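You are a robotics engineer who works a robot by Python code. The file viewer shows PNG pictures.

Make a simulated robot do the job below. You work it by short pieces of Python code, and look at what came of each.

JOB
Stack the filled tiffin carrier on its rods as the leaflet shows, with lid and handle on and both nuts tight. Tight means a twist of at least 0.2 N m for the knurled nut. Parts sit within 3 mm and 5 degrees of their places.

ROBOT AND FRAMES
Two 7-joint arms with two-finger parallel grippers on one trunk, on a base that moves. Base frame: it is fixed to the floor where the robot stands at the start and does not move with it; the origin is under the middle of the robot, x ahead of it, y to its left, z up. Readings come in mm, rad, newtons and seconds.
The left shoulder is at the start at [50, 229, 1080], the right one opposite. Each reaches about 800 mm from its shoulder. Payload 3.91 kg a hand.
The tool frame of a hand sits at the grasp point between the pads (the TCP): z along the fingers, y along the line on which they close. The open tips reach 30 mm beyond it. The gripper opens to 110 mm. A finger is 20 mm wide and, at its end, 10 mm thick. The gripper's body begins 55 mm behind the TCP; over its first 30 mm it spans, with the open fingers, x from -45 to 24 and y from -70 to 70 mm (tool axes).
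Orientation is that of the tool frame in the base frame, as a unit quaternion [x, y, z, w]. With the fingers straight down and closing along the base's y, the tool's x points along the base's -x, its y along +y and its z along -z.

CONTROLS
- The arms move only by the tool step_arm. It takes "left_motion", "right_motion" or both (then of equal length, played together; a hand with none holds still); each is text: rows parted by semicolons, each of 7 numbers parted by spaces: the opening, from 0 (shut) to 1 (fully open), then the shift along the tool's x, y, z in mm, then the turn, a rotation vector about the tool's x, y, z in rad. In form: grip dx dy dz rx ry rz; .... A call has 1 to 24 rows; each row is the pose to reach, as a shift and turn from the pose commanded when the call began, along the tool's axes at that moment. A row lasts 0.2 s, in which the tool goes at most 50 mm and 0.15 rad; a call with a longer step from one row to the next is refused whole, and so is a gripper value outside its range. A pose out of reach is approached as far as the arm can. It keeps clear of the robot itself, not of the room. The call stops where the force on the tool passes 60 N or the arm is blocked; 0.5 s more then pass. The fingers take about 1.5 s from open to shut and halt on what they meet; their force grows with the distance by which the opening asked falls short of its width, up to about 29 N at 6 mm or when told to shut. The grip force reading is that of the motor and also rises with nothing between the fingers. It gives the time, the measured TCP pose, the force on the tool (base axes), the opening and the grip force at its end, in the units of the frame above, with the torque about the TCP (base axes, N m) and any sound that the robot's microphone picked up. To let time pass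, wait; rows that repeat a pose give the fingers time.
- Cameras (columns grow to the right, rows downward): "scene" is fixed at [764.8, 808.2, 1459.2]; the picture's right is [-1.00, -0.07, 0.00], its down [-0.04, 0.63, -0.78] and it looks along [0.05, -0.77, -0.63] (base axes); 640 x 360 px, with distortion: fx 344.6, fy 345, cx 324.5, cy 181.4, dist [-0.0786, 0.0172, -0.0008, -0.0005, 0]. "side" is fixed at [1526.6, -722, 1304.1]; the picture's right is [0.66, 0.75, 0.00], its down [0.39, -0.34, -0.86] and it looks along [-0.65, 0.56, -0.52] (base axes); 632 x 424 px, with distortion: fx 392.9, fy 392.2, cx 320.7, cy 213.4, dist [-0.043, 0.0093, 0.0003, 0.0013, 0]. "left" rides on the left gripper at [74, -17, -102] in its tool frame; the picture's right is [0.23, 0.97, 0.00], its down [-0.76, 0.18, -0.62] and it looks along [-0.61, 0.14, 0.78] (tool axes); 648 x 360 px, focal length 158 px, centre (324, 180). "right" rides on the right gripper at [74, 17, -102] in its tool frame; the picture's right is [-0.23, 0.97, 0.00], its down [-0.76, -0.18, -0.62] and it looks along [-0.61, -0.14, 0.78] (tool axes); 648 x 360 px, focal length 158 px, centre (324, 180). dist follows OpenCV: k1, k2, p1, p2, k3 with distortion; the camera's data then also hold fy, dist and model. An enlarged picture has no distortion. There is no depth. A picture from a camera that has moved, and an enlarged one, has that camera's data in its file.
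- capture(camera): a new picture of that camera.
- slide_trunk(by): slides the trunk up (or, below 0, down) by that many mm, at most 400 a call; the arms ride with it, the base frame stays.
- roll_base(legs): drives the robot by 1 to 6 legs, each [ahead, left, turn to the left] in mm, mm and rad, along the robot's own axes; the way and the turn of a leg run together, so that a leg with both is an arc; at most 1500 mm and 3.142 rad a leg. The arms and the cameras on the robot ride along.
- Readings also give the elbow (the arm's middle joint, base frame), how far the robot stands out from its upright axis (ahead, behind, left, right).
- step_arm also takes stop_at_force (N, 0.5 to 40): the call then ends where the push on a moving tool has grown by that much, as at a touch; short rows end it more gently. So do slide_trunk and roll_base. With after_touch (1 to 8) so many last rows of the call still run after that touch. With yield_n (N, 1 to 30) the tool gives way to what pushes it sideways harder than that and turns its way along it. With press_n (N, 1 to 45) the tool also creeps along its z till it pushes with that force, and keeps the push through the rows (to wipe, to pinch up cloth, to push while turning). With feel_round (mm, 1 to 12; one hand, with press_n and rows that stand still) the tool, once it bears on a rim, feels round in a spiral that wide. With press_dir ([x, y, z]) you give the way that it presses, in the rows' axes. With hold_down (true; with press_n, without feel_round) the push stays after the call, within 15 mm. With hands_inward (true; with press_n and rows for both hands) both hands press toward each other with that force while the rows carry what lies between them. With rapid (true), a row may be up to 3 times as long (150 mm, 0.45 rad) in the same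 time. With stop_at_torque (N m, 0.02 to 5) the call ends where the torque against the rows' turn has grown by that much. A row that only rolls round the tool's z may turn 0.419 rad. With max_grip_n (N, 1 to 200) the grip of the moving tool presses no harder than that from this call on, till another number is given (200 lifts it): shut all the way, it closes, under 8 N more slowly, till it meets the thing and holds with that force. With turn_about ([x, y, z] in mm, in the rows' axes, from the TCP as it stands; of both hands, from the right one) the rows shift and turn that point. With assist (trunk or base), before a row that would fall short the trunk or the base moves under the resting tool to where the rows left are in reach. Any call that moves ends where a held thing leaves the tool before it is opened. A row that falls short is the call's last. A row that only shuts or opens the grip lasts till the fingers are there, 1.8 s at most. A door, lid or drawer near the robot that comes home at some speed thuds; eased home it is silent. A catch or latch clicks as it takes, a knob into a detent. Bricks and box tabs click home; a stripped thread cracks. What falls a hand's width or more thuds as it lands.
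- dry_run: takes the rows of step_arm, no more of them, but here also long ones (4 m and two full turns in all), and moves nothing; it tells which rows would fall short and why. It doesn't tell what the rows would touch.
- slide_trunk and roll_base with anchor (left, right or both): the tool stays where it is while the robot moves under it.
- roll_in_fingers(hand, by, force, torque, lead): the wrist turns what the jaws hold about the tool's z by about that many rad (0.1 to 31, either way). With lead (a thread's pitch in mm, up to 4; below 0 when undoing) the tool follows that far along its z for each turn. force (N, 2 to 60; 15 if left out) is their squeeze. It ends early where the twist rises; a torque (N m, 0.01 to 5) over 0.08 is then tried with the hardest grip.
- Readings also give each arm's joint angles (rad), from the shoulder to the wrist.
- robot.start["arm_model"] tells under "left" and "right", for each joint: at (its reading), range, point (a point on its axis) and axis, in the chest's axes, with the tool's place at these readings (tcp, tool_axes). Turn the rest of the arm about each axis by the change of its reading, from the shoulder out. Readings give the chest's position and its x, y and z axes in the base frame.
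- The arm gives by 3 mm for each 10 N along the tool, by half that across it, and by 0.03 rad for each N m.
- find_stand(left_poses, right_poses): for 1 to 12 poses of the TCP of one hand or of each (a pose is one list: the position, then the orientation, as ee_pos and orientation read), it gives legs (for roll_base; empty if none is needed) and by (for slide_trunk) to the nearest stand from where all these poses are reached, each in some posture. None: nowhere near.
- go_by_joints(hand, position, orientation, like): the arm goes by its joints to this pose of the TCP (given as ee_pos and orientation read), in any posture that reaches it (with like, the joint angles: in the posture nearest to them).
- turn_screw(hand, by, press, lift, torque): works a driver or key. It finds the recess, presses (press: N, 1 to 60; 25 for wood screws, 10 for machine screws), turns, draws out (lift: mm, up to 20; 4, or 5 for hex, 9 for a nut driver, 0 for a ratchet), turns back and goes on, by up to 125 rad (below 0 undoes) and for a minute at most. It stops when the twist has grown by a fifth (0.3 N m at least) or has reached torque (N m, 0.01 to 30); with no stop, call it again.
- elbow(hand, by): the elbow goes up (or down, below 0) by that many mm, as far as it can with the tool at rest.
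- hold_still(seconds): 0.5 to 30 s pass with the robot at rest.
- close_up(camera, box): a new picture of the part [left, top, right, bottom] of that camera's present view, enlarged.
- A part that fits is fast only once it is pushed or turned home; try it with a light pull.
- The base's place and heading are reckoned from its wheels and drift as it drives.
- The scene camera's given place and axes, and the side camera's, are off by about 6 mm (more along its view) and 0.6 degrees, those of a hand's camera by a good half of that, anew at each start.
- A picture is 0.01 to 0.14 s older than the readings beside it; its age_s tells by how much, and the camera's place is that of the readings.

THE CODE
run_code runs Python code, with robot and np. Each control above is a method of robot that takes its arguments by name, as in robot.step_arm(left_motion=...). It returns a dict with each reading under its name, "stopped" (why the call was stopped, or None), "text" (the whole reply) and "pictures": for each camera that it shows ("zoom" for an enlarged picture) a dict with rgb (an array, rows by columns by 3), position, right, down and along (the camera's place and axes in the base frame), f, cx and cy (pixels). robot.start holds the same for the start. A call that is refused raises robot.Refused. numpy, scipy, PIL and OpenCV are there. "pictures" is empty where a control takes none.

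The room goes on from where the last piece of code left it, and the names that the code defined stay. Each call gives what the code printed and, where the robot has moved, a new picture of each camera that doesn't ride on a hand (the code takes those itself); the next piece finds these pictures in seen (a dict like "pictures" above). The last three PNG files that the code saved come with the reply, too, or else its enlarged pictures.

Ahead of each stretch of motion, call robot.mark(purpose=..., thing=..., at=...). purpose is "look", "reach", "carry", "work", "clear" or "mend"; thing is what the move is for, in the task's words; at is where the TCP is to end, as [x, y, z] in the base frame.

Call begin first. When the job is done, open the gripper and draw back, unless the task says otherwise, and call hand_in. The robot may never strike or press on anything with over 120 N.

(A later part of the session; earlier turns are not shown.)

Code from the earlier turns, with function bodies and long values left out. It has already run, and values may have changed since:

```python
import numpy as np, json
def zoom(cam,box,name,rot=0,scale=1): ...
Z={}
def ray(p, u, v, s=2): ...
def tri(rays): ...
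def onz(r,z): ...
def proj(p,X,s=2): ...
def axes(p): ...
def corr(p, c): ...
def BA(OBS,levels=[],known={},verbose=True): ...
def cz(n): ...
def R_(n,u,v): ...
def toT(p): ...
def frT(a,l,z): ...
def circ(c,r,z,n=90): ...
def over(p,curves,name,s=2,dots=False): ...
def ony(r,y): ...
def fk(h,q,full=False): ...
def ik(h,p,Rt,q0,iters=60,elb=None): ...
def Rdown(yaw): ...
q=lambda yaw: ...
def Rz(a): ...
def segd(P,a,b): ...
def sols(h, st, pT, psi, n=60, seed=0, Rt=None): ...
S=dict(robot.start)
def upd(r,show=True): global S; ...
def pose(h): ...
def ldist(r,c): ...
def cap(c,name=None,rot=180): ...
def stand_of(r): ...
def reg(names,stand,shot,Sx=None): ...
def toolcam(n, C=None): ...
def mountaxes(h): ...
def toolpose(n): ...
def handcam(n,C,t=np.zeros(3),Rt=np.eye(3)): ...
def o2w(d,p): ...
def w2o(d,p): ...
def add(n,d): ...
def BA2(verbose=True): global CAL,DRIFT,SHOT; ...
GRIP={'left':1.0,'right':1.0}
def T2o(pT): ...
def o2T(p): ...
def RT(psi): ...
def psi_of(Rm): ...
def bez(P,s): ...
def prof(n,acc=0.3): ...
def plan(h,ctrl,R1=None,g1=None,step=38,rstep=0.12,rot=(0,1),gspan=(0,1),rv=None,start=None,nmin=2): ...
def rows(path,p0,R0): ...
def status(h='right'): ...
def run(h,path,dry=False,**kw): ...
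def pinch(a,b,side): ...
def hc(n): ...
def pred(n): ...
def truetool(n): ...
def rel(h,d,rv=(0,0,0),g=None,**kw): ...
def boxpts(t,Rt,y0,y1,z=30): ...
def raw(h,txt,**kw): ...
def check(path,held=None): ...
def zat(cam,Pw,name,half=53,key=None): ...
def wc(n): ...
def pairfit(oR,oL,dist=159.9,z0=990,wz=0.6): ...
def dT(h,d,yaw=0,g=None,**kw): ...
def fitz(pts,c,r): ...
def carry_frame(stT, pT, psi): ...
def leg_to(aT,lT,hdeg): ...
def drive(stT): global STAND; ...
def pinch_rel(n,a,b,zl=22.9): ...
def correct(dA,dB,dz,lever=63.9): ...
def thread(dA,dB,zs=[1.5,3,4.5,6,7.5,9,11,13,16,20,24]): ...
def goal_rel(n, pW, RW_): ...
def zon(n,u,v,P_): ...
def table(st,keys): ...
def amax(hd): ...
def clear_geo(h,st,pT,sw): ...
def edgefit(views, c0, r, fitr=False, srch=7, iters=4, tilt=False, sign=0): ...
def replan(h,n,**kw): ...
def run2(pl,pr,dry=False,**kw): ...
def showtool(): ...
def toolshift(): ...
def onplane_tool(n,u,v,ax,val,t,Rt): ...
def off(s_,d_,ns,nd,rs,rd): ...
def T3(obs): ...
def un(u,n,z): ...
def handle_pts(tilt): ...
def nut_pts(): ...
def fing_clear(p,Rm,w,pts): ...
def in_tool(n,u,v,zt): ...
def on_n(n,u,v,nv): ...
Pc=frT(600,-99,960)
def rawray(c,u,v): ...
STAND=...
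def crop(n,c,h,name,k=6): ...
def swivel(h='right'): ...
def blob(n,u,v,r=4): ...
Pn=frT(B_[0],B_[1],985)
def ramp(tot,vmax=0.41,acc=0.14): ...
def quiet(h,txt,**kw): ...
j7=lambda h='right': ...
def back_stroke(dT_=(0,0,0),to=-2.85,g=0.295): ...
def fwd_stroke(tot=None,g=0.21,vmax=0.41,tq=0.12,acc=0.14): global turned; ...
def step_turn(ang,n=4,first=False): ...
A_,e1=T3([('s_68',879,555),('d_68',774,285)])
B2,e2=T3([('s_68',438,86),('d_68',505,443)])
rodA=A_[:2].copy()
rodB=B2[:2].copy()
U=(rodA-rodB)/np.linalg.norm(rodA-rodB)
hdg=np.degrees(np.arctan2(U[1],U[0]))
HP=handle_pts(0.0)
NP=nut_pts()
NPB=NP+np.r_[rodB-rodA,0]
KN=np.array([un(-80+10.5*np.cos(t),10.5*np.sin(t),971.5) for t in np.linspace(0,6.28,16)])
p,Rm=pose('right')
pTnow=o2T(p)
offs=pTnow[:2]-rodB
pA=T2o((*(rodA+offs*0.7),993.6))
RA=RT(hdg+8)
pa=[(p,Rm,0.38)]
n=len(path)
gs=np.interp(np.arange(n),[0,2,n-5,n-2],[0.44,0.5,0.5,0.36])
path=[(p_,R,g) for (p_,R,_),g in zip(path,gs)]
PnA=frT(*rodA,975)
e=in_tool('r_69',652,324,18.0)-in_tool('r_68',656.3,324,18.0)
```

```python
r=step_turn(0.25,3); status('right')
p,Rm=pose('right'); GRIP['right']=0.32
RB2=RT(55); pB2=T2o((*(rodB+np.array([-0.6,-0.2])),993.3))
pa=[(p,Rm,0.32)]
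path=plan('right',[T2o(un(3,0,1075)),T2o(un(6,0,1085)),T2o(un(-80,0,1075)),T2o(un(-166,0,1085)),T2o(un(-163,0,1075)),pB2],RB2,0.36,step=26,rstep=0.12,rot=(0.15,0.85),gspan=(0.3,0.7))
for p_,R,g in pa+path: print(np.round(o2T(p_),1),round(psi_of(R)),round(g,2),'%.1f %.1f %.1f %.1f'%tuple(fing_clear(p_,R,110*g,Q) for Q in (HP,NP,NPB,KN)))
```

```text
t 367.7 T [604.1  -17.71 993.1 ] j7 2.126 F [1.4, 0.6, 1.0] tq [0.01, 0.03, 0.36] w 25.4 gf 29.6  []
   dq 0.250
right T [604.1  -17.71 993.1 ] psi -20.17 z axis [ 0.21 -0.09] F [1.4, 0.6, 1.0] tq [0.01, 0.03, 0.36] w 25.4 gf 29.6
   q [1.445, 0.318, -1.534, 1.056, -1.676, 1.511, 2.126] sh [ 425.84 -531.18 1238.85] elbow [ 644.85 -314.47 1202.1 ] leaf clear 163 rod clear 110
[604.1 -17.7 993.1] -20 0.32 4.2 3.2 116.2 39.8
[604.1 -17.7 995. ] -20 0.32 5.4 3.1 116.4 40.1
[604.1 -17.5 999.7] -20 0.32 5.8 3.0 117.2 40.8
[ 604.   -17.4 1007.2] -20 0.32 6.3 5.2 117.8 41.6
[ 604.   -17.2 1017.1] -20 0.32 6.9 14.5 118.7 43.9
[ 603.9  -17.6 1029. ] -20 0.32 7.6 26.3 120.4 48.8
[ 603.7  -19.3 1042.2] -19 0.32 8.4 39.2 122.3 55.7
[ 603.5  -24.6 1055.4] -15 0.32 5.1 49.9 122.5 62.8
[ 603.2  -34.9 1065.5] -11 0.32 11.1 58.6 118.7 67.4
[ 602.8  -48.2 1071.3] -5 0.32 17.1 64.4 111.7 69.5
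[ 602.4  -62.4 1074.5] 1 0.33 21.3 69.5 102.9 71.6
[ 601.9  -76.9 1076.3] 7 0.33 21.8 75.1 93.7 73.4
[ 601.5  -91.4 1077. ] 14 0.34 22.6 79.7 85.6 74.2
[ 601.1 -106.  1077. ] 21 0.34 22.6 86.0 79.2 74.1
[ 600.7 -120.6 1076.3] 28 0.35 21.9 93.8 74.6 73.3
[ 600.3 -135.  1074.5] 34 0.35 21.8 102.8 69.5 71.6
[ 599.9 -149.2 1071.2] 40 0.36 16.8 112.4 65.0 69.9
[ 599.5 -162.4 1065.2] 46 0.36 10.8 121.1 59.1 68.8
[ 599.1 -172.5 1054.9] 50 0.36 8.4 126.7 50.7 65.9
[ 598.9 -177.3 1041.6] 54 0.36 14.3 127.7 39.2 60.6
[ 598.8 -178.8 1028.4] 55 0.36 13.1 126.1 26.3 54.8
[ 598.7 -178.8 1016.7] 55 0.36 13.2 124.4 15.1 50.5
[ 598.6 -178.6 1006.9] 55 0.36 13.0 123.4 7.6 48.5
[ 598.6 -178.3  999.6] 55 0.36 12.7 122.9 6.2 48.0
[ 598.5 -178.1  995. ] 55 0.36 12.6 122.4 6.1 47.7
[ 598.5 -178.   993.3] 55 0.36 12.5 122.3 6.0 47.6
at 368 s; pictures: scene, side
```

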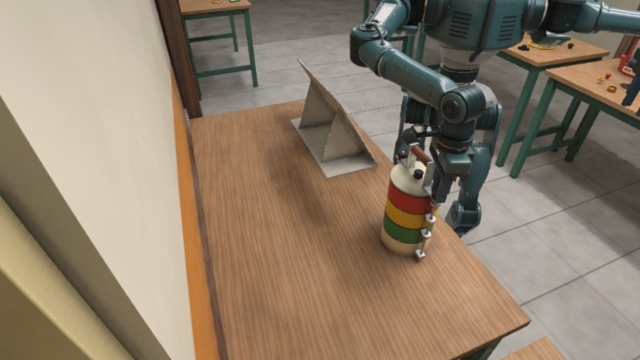

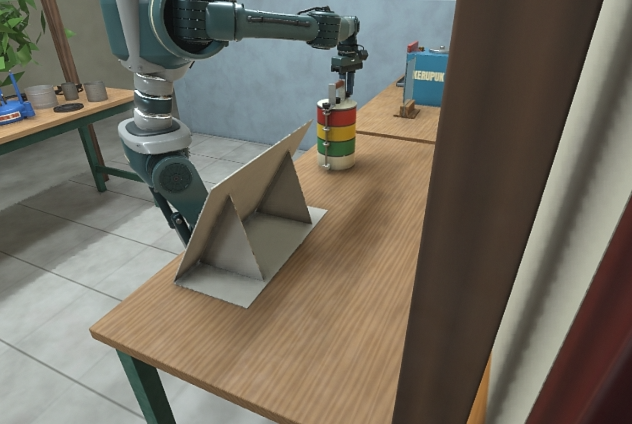

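```python
path=plan('right',[T2o(un(2,0,1070)),T2o(un(30,0,1090)),T2o(un(-80,0,1078)),T2o(un(-182,0,1085)),T2o(un(-162,0,1070)),pB2],RB2,0.36,step=30,rstep=0.13,rot=(0.15,0.85),gspan=(0.3,0.7))
cl=[round(min(fing_clear(p_,R,110*g,Q) for Q in (HP,KN))) for p_,R,g in path]; print(len(path),cl,[round(min(fing_clear(p_,R,110*g,Q) for Q in (NP,NPB)),1) for p_,R,g in path])
if min(cl[3:])>=7:
    robot.mark(purpose='reach',thing='second knurled nut, to check its twist',at=[float(v) for v in pB2])
    r=run('right',pa+path)
    Z['r_71']=cap('right','r_71.png',0); reg(['r_71'],STAND,'r71')
    Z['d_71']=zat('side',Pn,'d_71.png',22); Z['s_71']=zat('scene',Pc,'s_71.png',53)
```

```text
23 [5, 6, 7, 8, 11, 11, 10, 17, 22, 23, 24, 24, 23, 22, 16, 9, 13, 17, 14, 13, 13, 13, 13] [np.float64(3.1), np.float64(3.0), np.float64(7.6), np.float64(19.0), np.float64(32.4), np.float64(47.2), np.float64(58.1), np.float64(64.9), np.float64(69.5), np.float64(75.1), np.float64(80.1), np.float64(80.5), np.float64(75.0), np.float64(69.3), np.float64(64.0), np.float64(57.6), np.float64(47.3), np.float64(32.7), np.float64(19.2), np.float64(9.2), np.float64(6.2), np.float64(6.1), np.float64(6.0)]
t 373.2 stopped None
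["right joints allow a turn about the tool's z of: [1.92, -4.014]"]
right T [ 596.72 -177.42  991.9 ] psi 54.46 z axis [0.19 0.17] F [0.6, -0.7, -0.1] tq [0.05, 0.04, 0.05] w 39.2 gf 0.0
   q [1.421, 0.826, -1.56, 1.862, -1.7, 1.504, 1.126] sh [ 424.59 -532.03 1238.8 ] elbow [ 723.93 -451.41 1204.1 ] leaf clear 148 rod clear 112
at 373 s; pictures: scene, side, r_71.png, d_71.png, s_71.png
```

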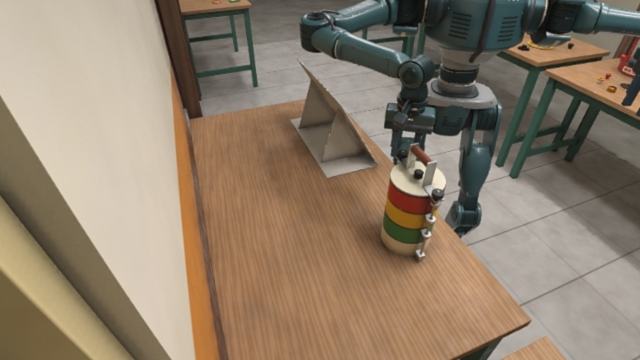

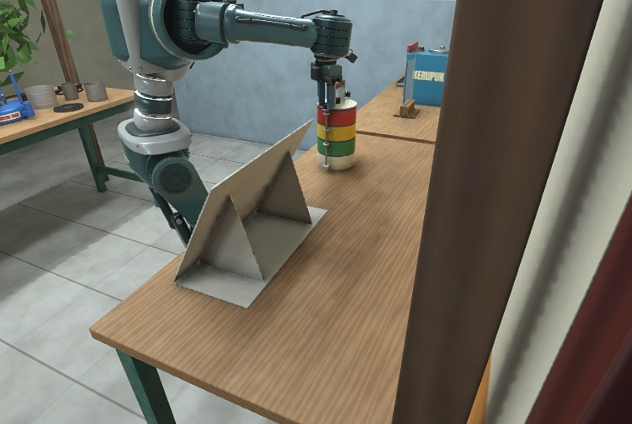

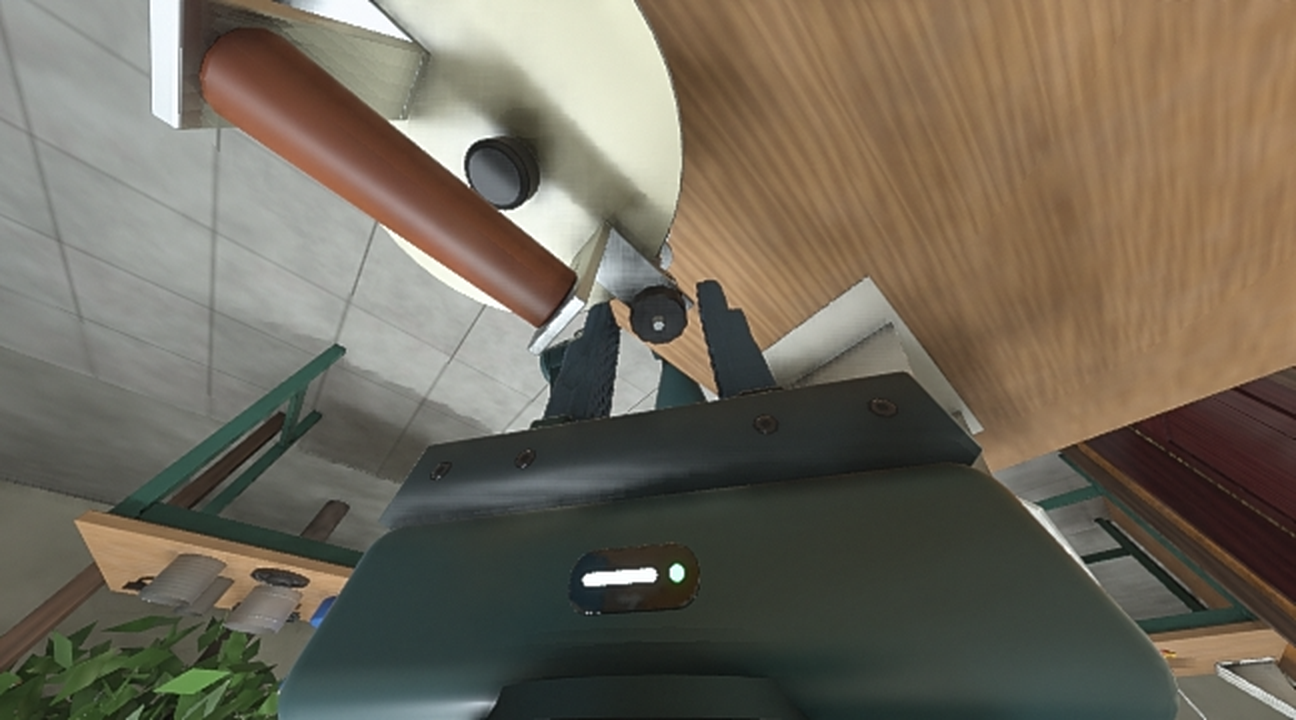

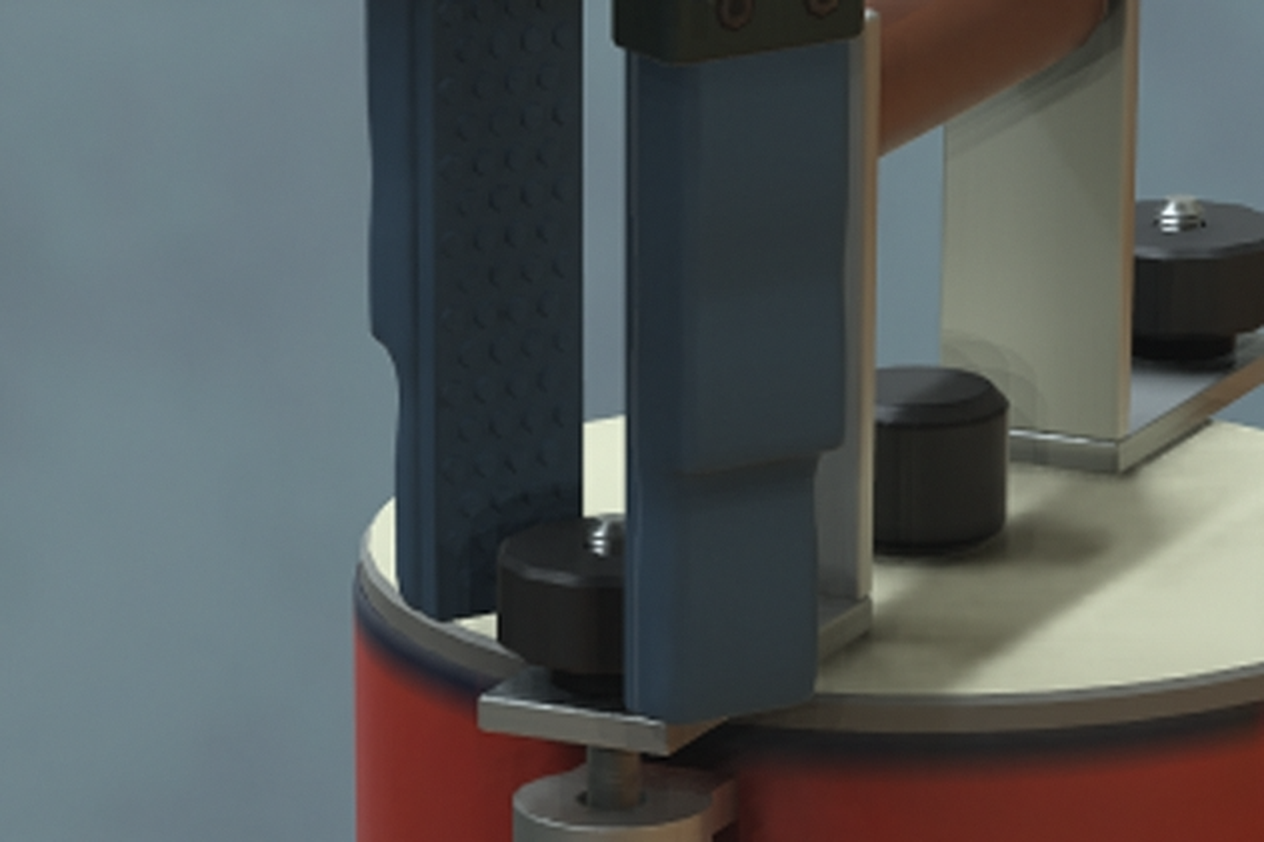

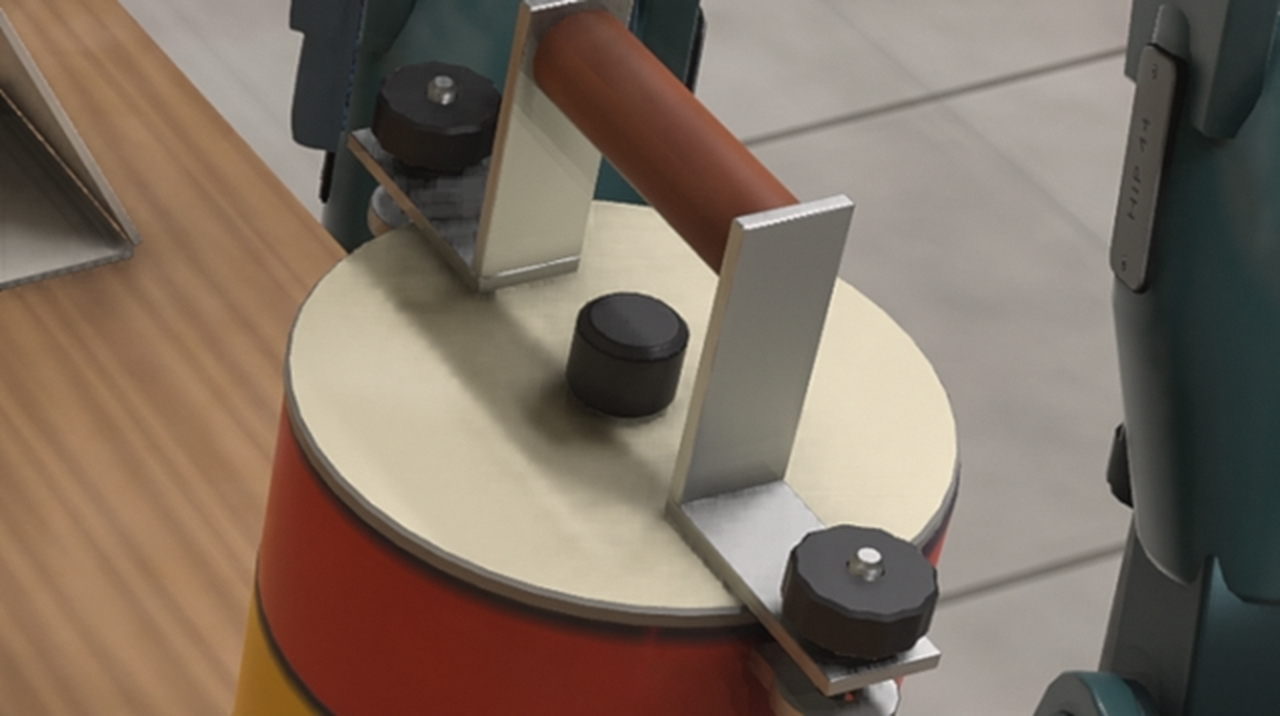

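```python
e=in_tool('r_71',658,325,18.0)-in_tool('r_68',656.3,324,18.0); print(e)
robot.mark(purpose='work',thing='second knurled nut: check that it is tight',at=[float(v) for v in pose('right')[0]])
r=quiet('right',f'0.33 0 {e[1]:.2f} 0 0 0 0; 0 0 {e[1]:.2f} 0 0 0 0')
if 23<S['right_gripper_width']<28 and np.linalg.norm(S['right_contact_force'])<6:
    r=step_turn(0.1,3)
Z['d_72']=zat('side',Pn,'d_72.png',22); Z['s_72']=zat('scene',Pc,'s_72.png',53)
```

```text
[-0.68  0.63  0.  ]
t 373.9 T [ 596.16 -179.69  991.6 ] j7 1.127 F [0.8, -0.9, -0.3] tq [-0.02, -0.06, -0.02] w 25.9 gf 29.1  []
t 374.9 T [ 595.85 -179.66  991.6 ] j7 1.223 F [0.4, 0.3, 0.4] tq [0.0, 0.01, 0.29] w 26.0 gf 28.9  []
   dq 0.096
at 375 s; pictures: scene, side, d_72.png, s_72.png
```

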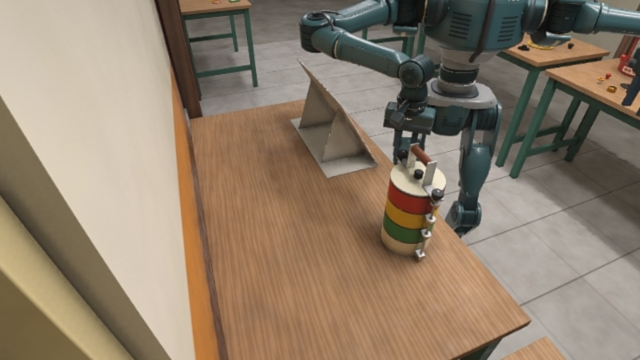

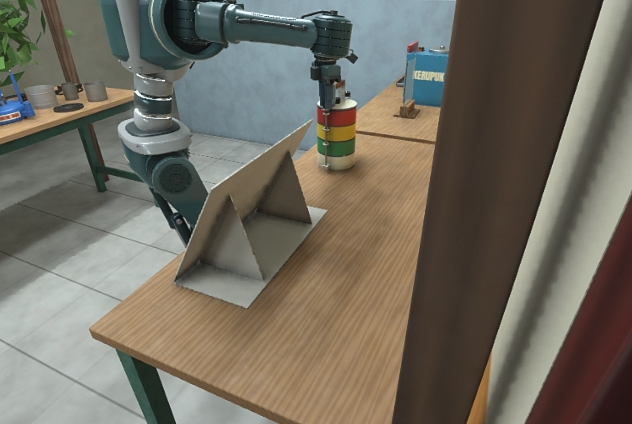

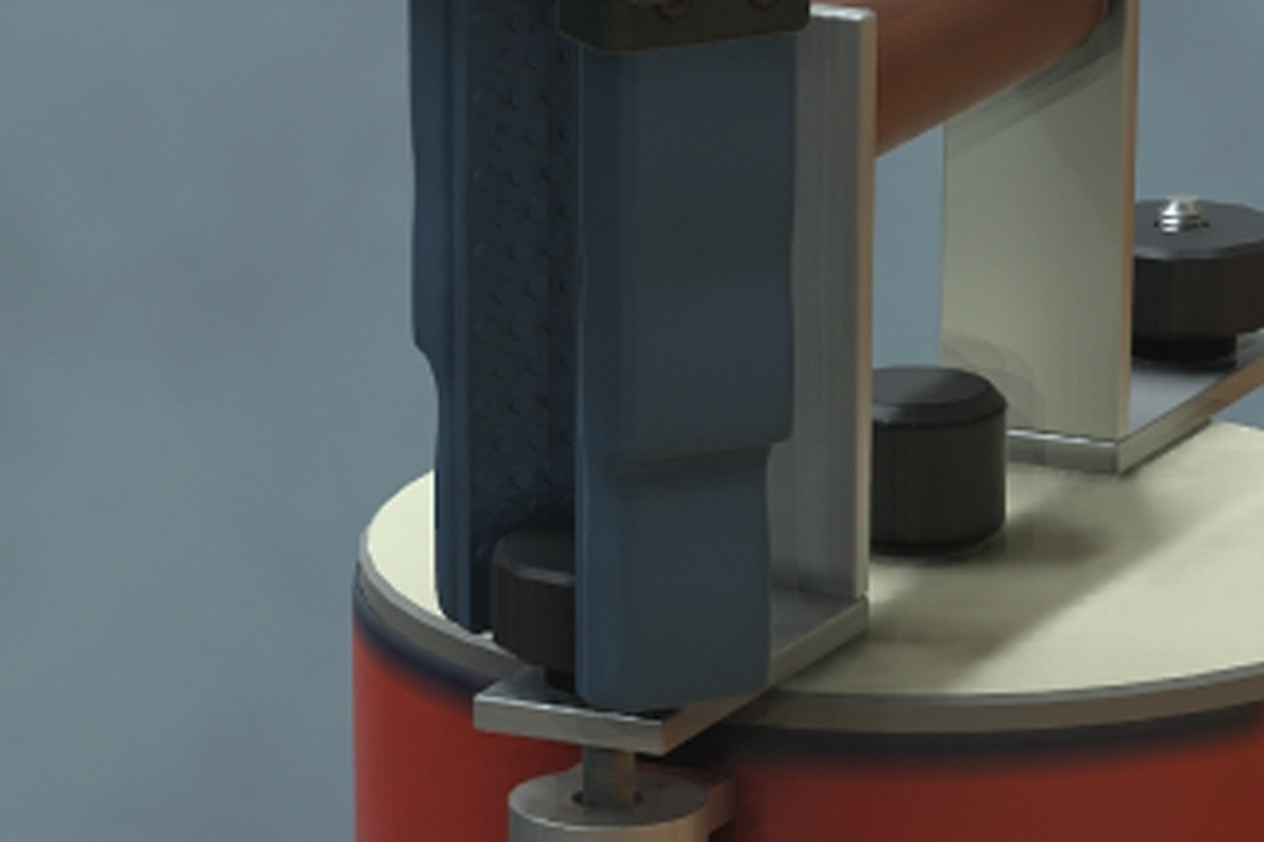

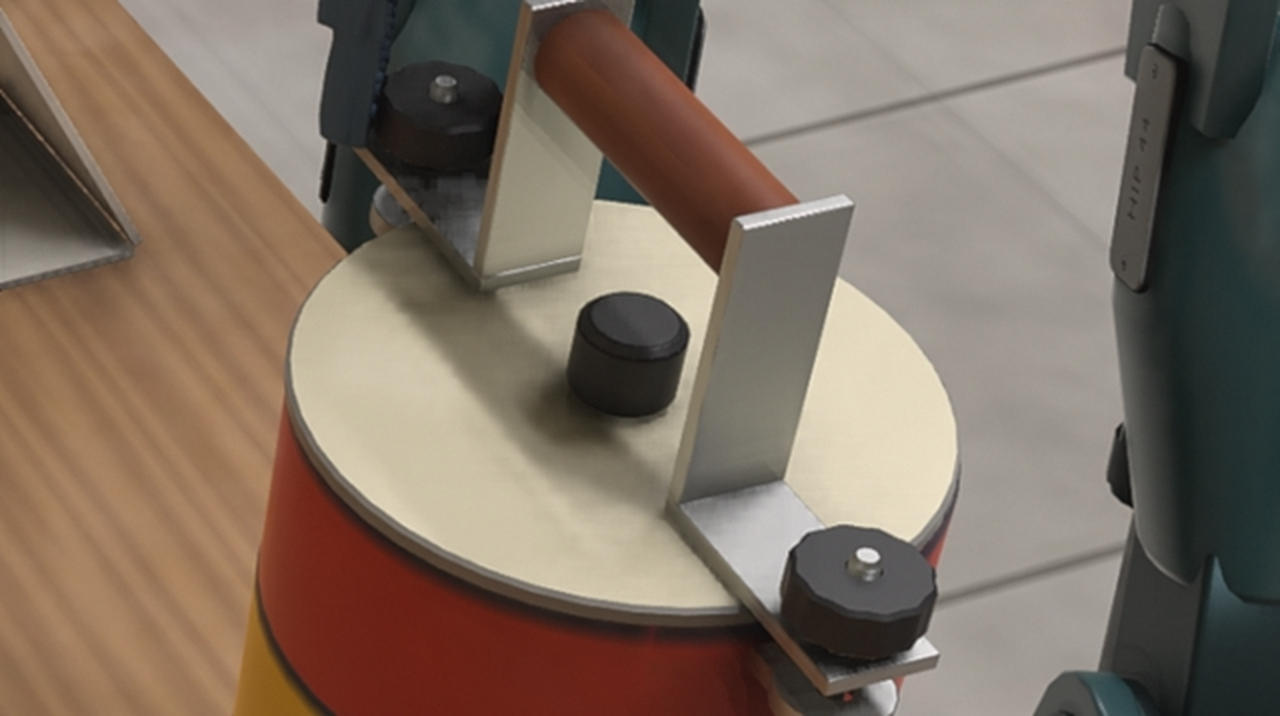

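```python
p,Rm=pose('right'); GRIP['right']=0.34
pe=T2o((560,-260,1120))
path=[(p,Rm,0.34)]+plan('right',[p+[0,0,60],T2o((590,-200,1100)),pe],Rm,0.5,step=28,gspan=(0.3,0.9))
robot.mark(purpose='clear',thing='finished tiffin carrier',at=[float(v) for v in pe])
r=run('right',path); status('left')
Pm=frT(601,-98,875)
Z['s_73']=zat('scene',Pm,'s_73.png',110); Z['d_73']=zat('side',Pm,'d_73.png',80); Z['d_74']=zat('side',frT(601,-98,975),'d_74.png',36)
```

```text
t 377.6 stopped None
["right joints allow a turn about the tool's z of: [1.571, -4.363]"]
right T [ 559.99 -258.93 1120.8 ] psi 48.41 z axis [ 0.16 -0.2 ] F [0.9, 0.4, -0.9] tq [-0.01, 0.03, 0.02] w 54.7 gf 0.0
   q [1.623, 0.984, -1.363, 2.196, -1.396, 1.759, 1.422] sh [ 424.63 -531.94 1238.82] elbow [ 730.51 -498.26 1247.3 ] leaf clear 183 rod clear 262
left T [ 115.32   32.57 1139.4 ] psi -201.09 z axis [-0.23 -0.52] F [0.5, 0.1, 0.6] tq [-0.02, 0.0, 0.0] w 39.7 gf 0.1
   q [1.574, 1.26, -1.262, 2.04, 1.723, -1.85, -0.6] sh [  30.86 -298.09 1238.77] elbow [-161.79  -51.37 1243.9 ] leaf clear 618 rod clear 530
at 378 s; pictures: scene, side, s_73.png, d_73.png, d_74.png
```

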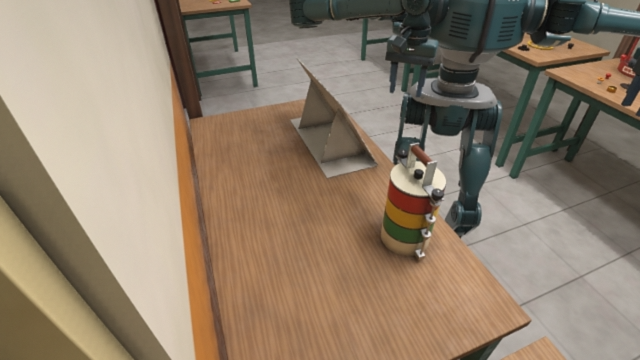

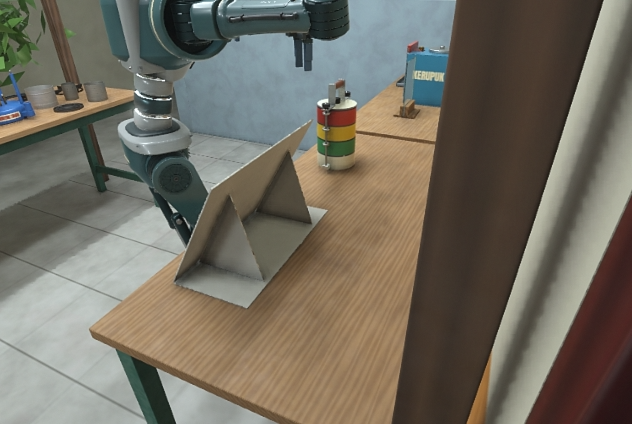

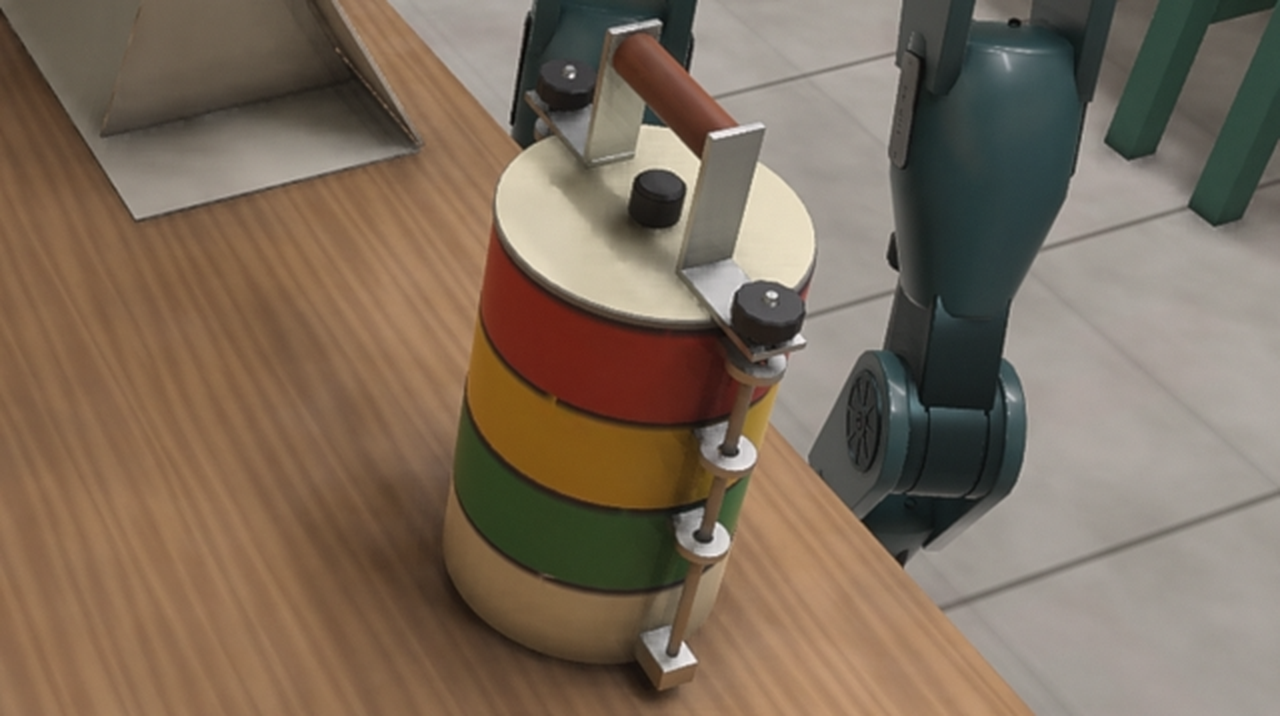

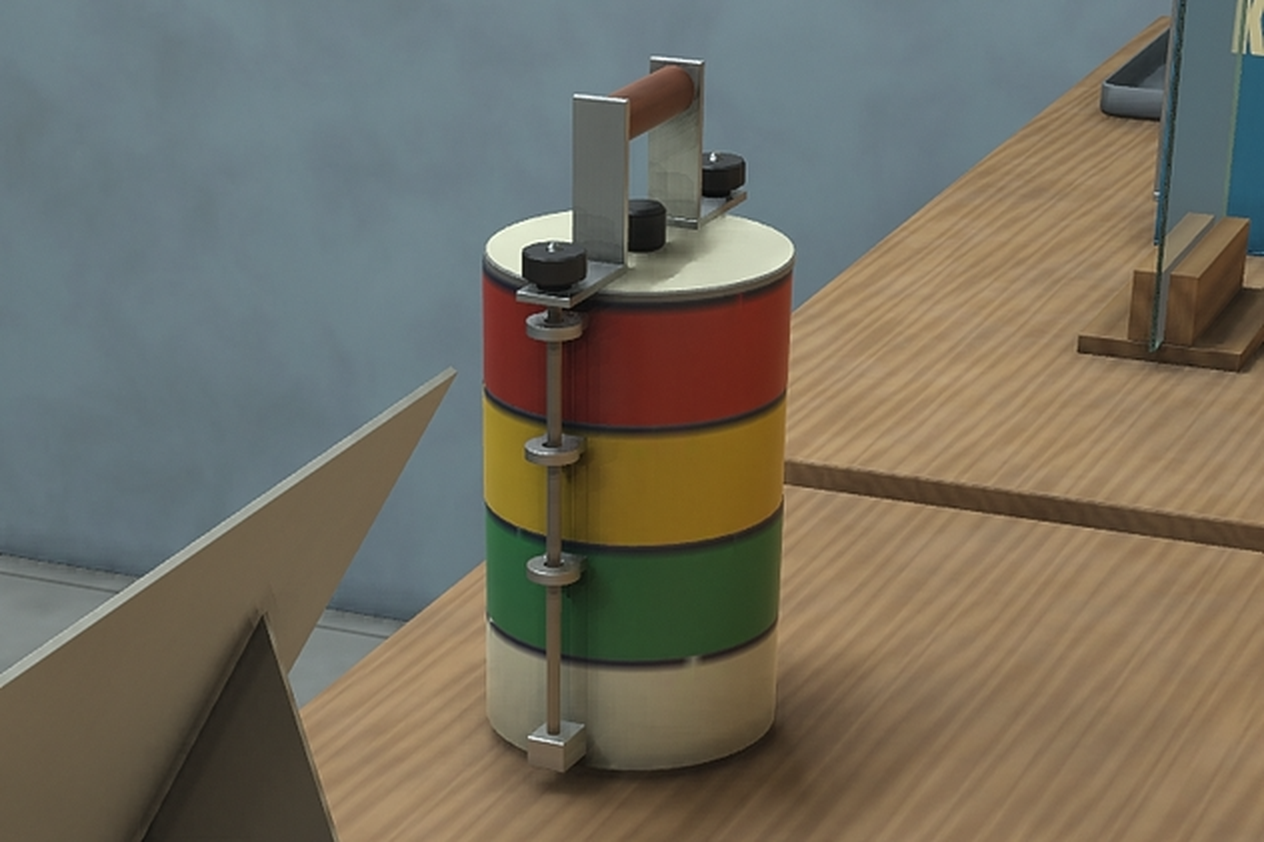

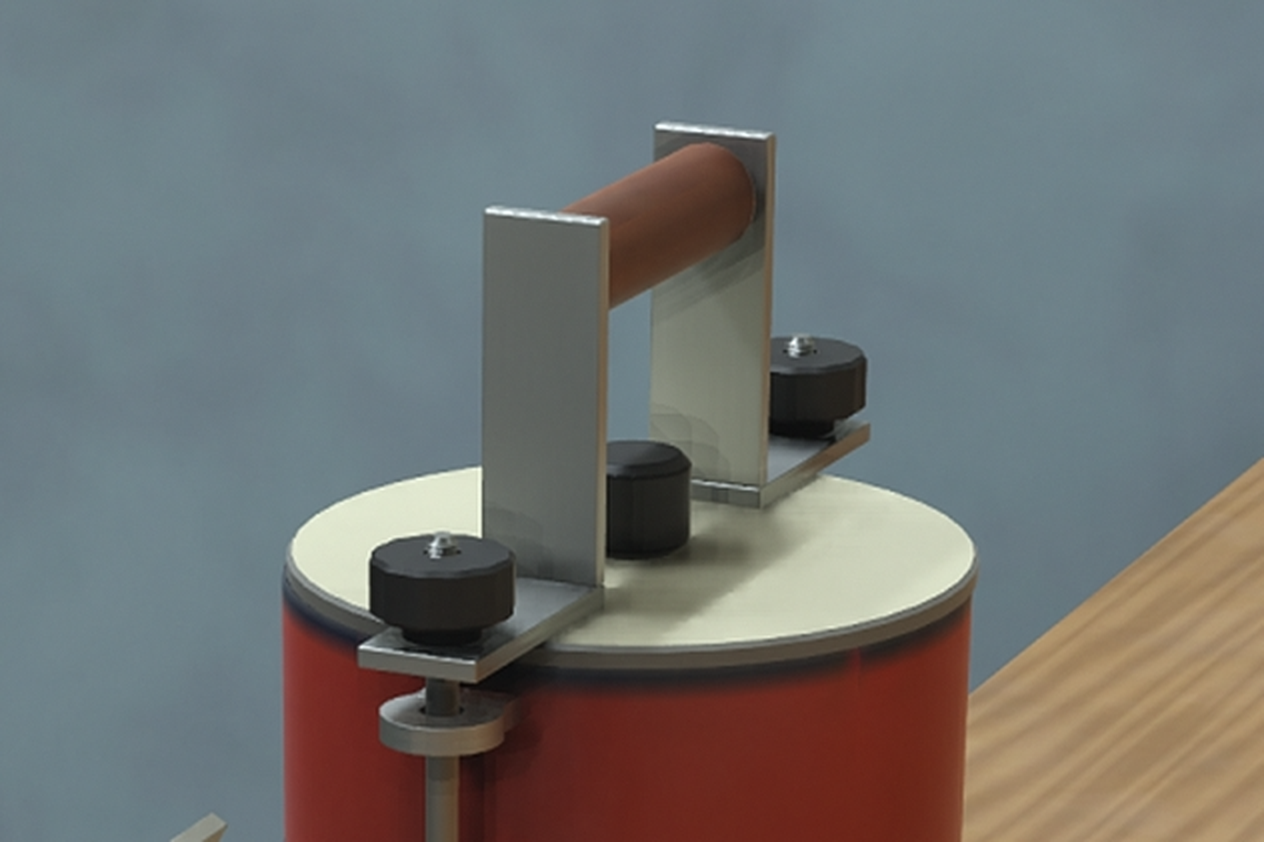

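```python
A3,e1=T3([('s_73',771,294),('d_74',800,338)]); B3,e2=T3([('s_73',570,69),('d_74',442,536)]); K3,e3=T3([('s_73',659,181),('d_74',638,454)])
print(A3,e1,B3,e2,K3,e3)
c=(A3+B3)/2; print('centre',c,'shift',np.linalg.norm(c[:2]-[602.1,-124.1]),'heading',np.degrees(np.arctan2(*(A3-B3)[1::-1])),'knob off',K3[:2]-c[:2])
u1,_=T3([('s_73',711,134),('d_74',775,134)]); u2,_=T3([('s_73',609,30),('d_74',604,221)]); print('handle top corners',u1,u2)
```

```text
[605.7  -19.57 975.11] [0.1, 0.1] [ 596.77 -178.42  975.  ] [0.2, 0.2] [602.77 -98.84 971.32] [0.2, 0.2]
centre [601.23 -99.   975.05] shift 25.11858674858063 heading 86.7821979450221 knob off [1.54 0.16]
handle top corners [ 614.87  -61.86 1023.58] [ 611.17 -138.29 1023.11]
at 378 s; pictures: none, as the robot has not moved
```

Request:
hand_in()

```text
Handed in.
```

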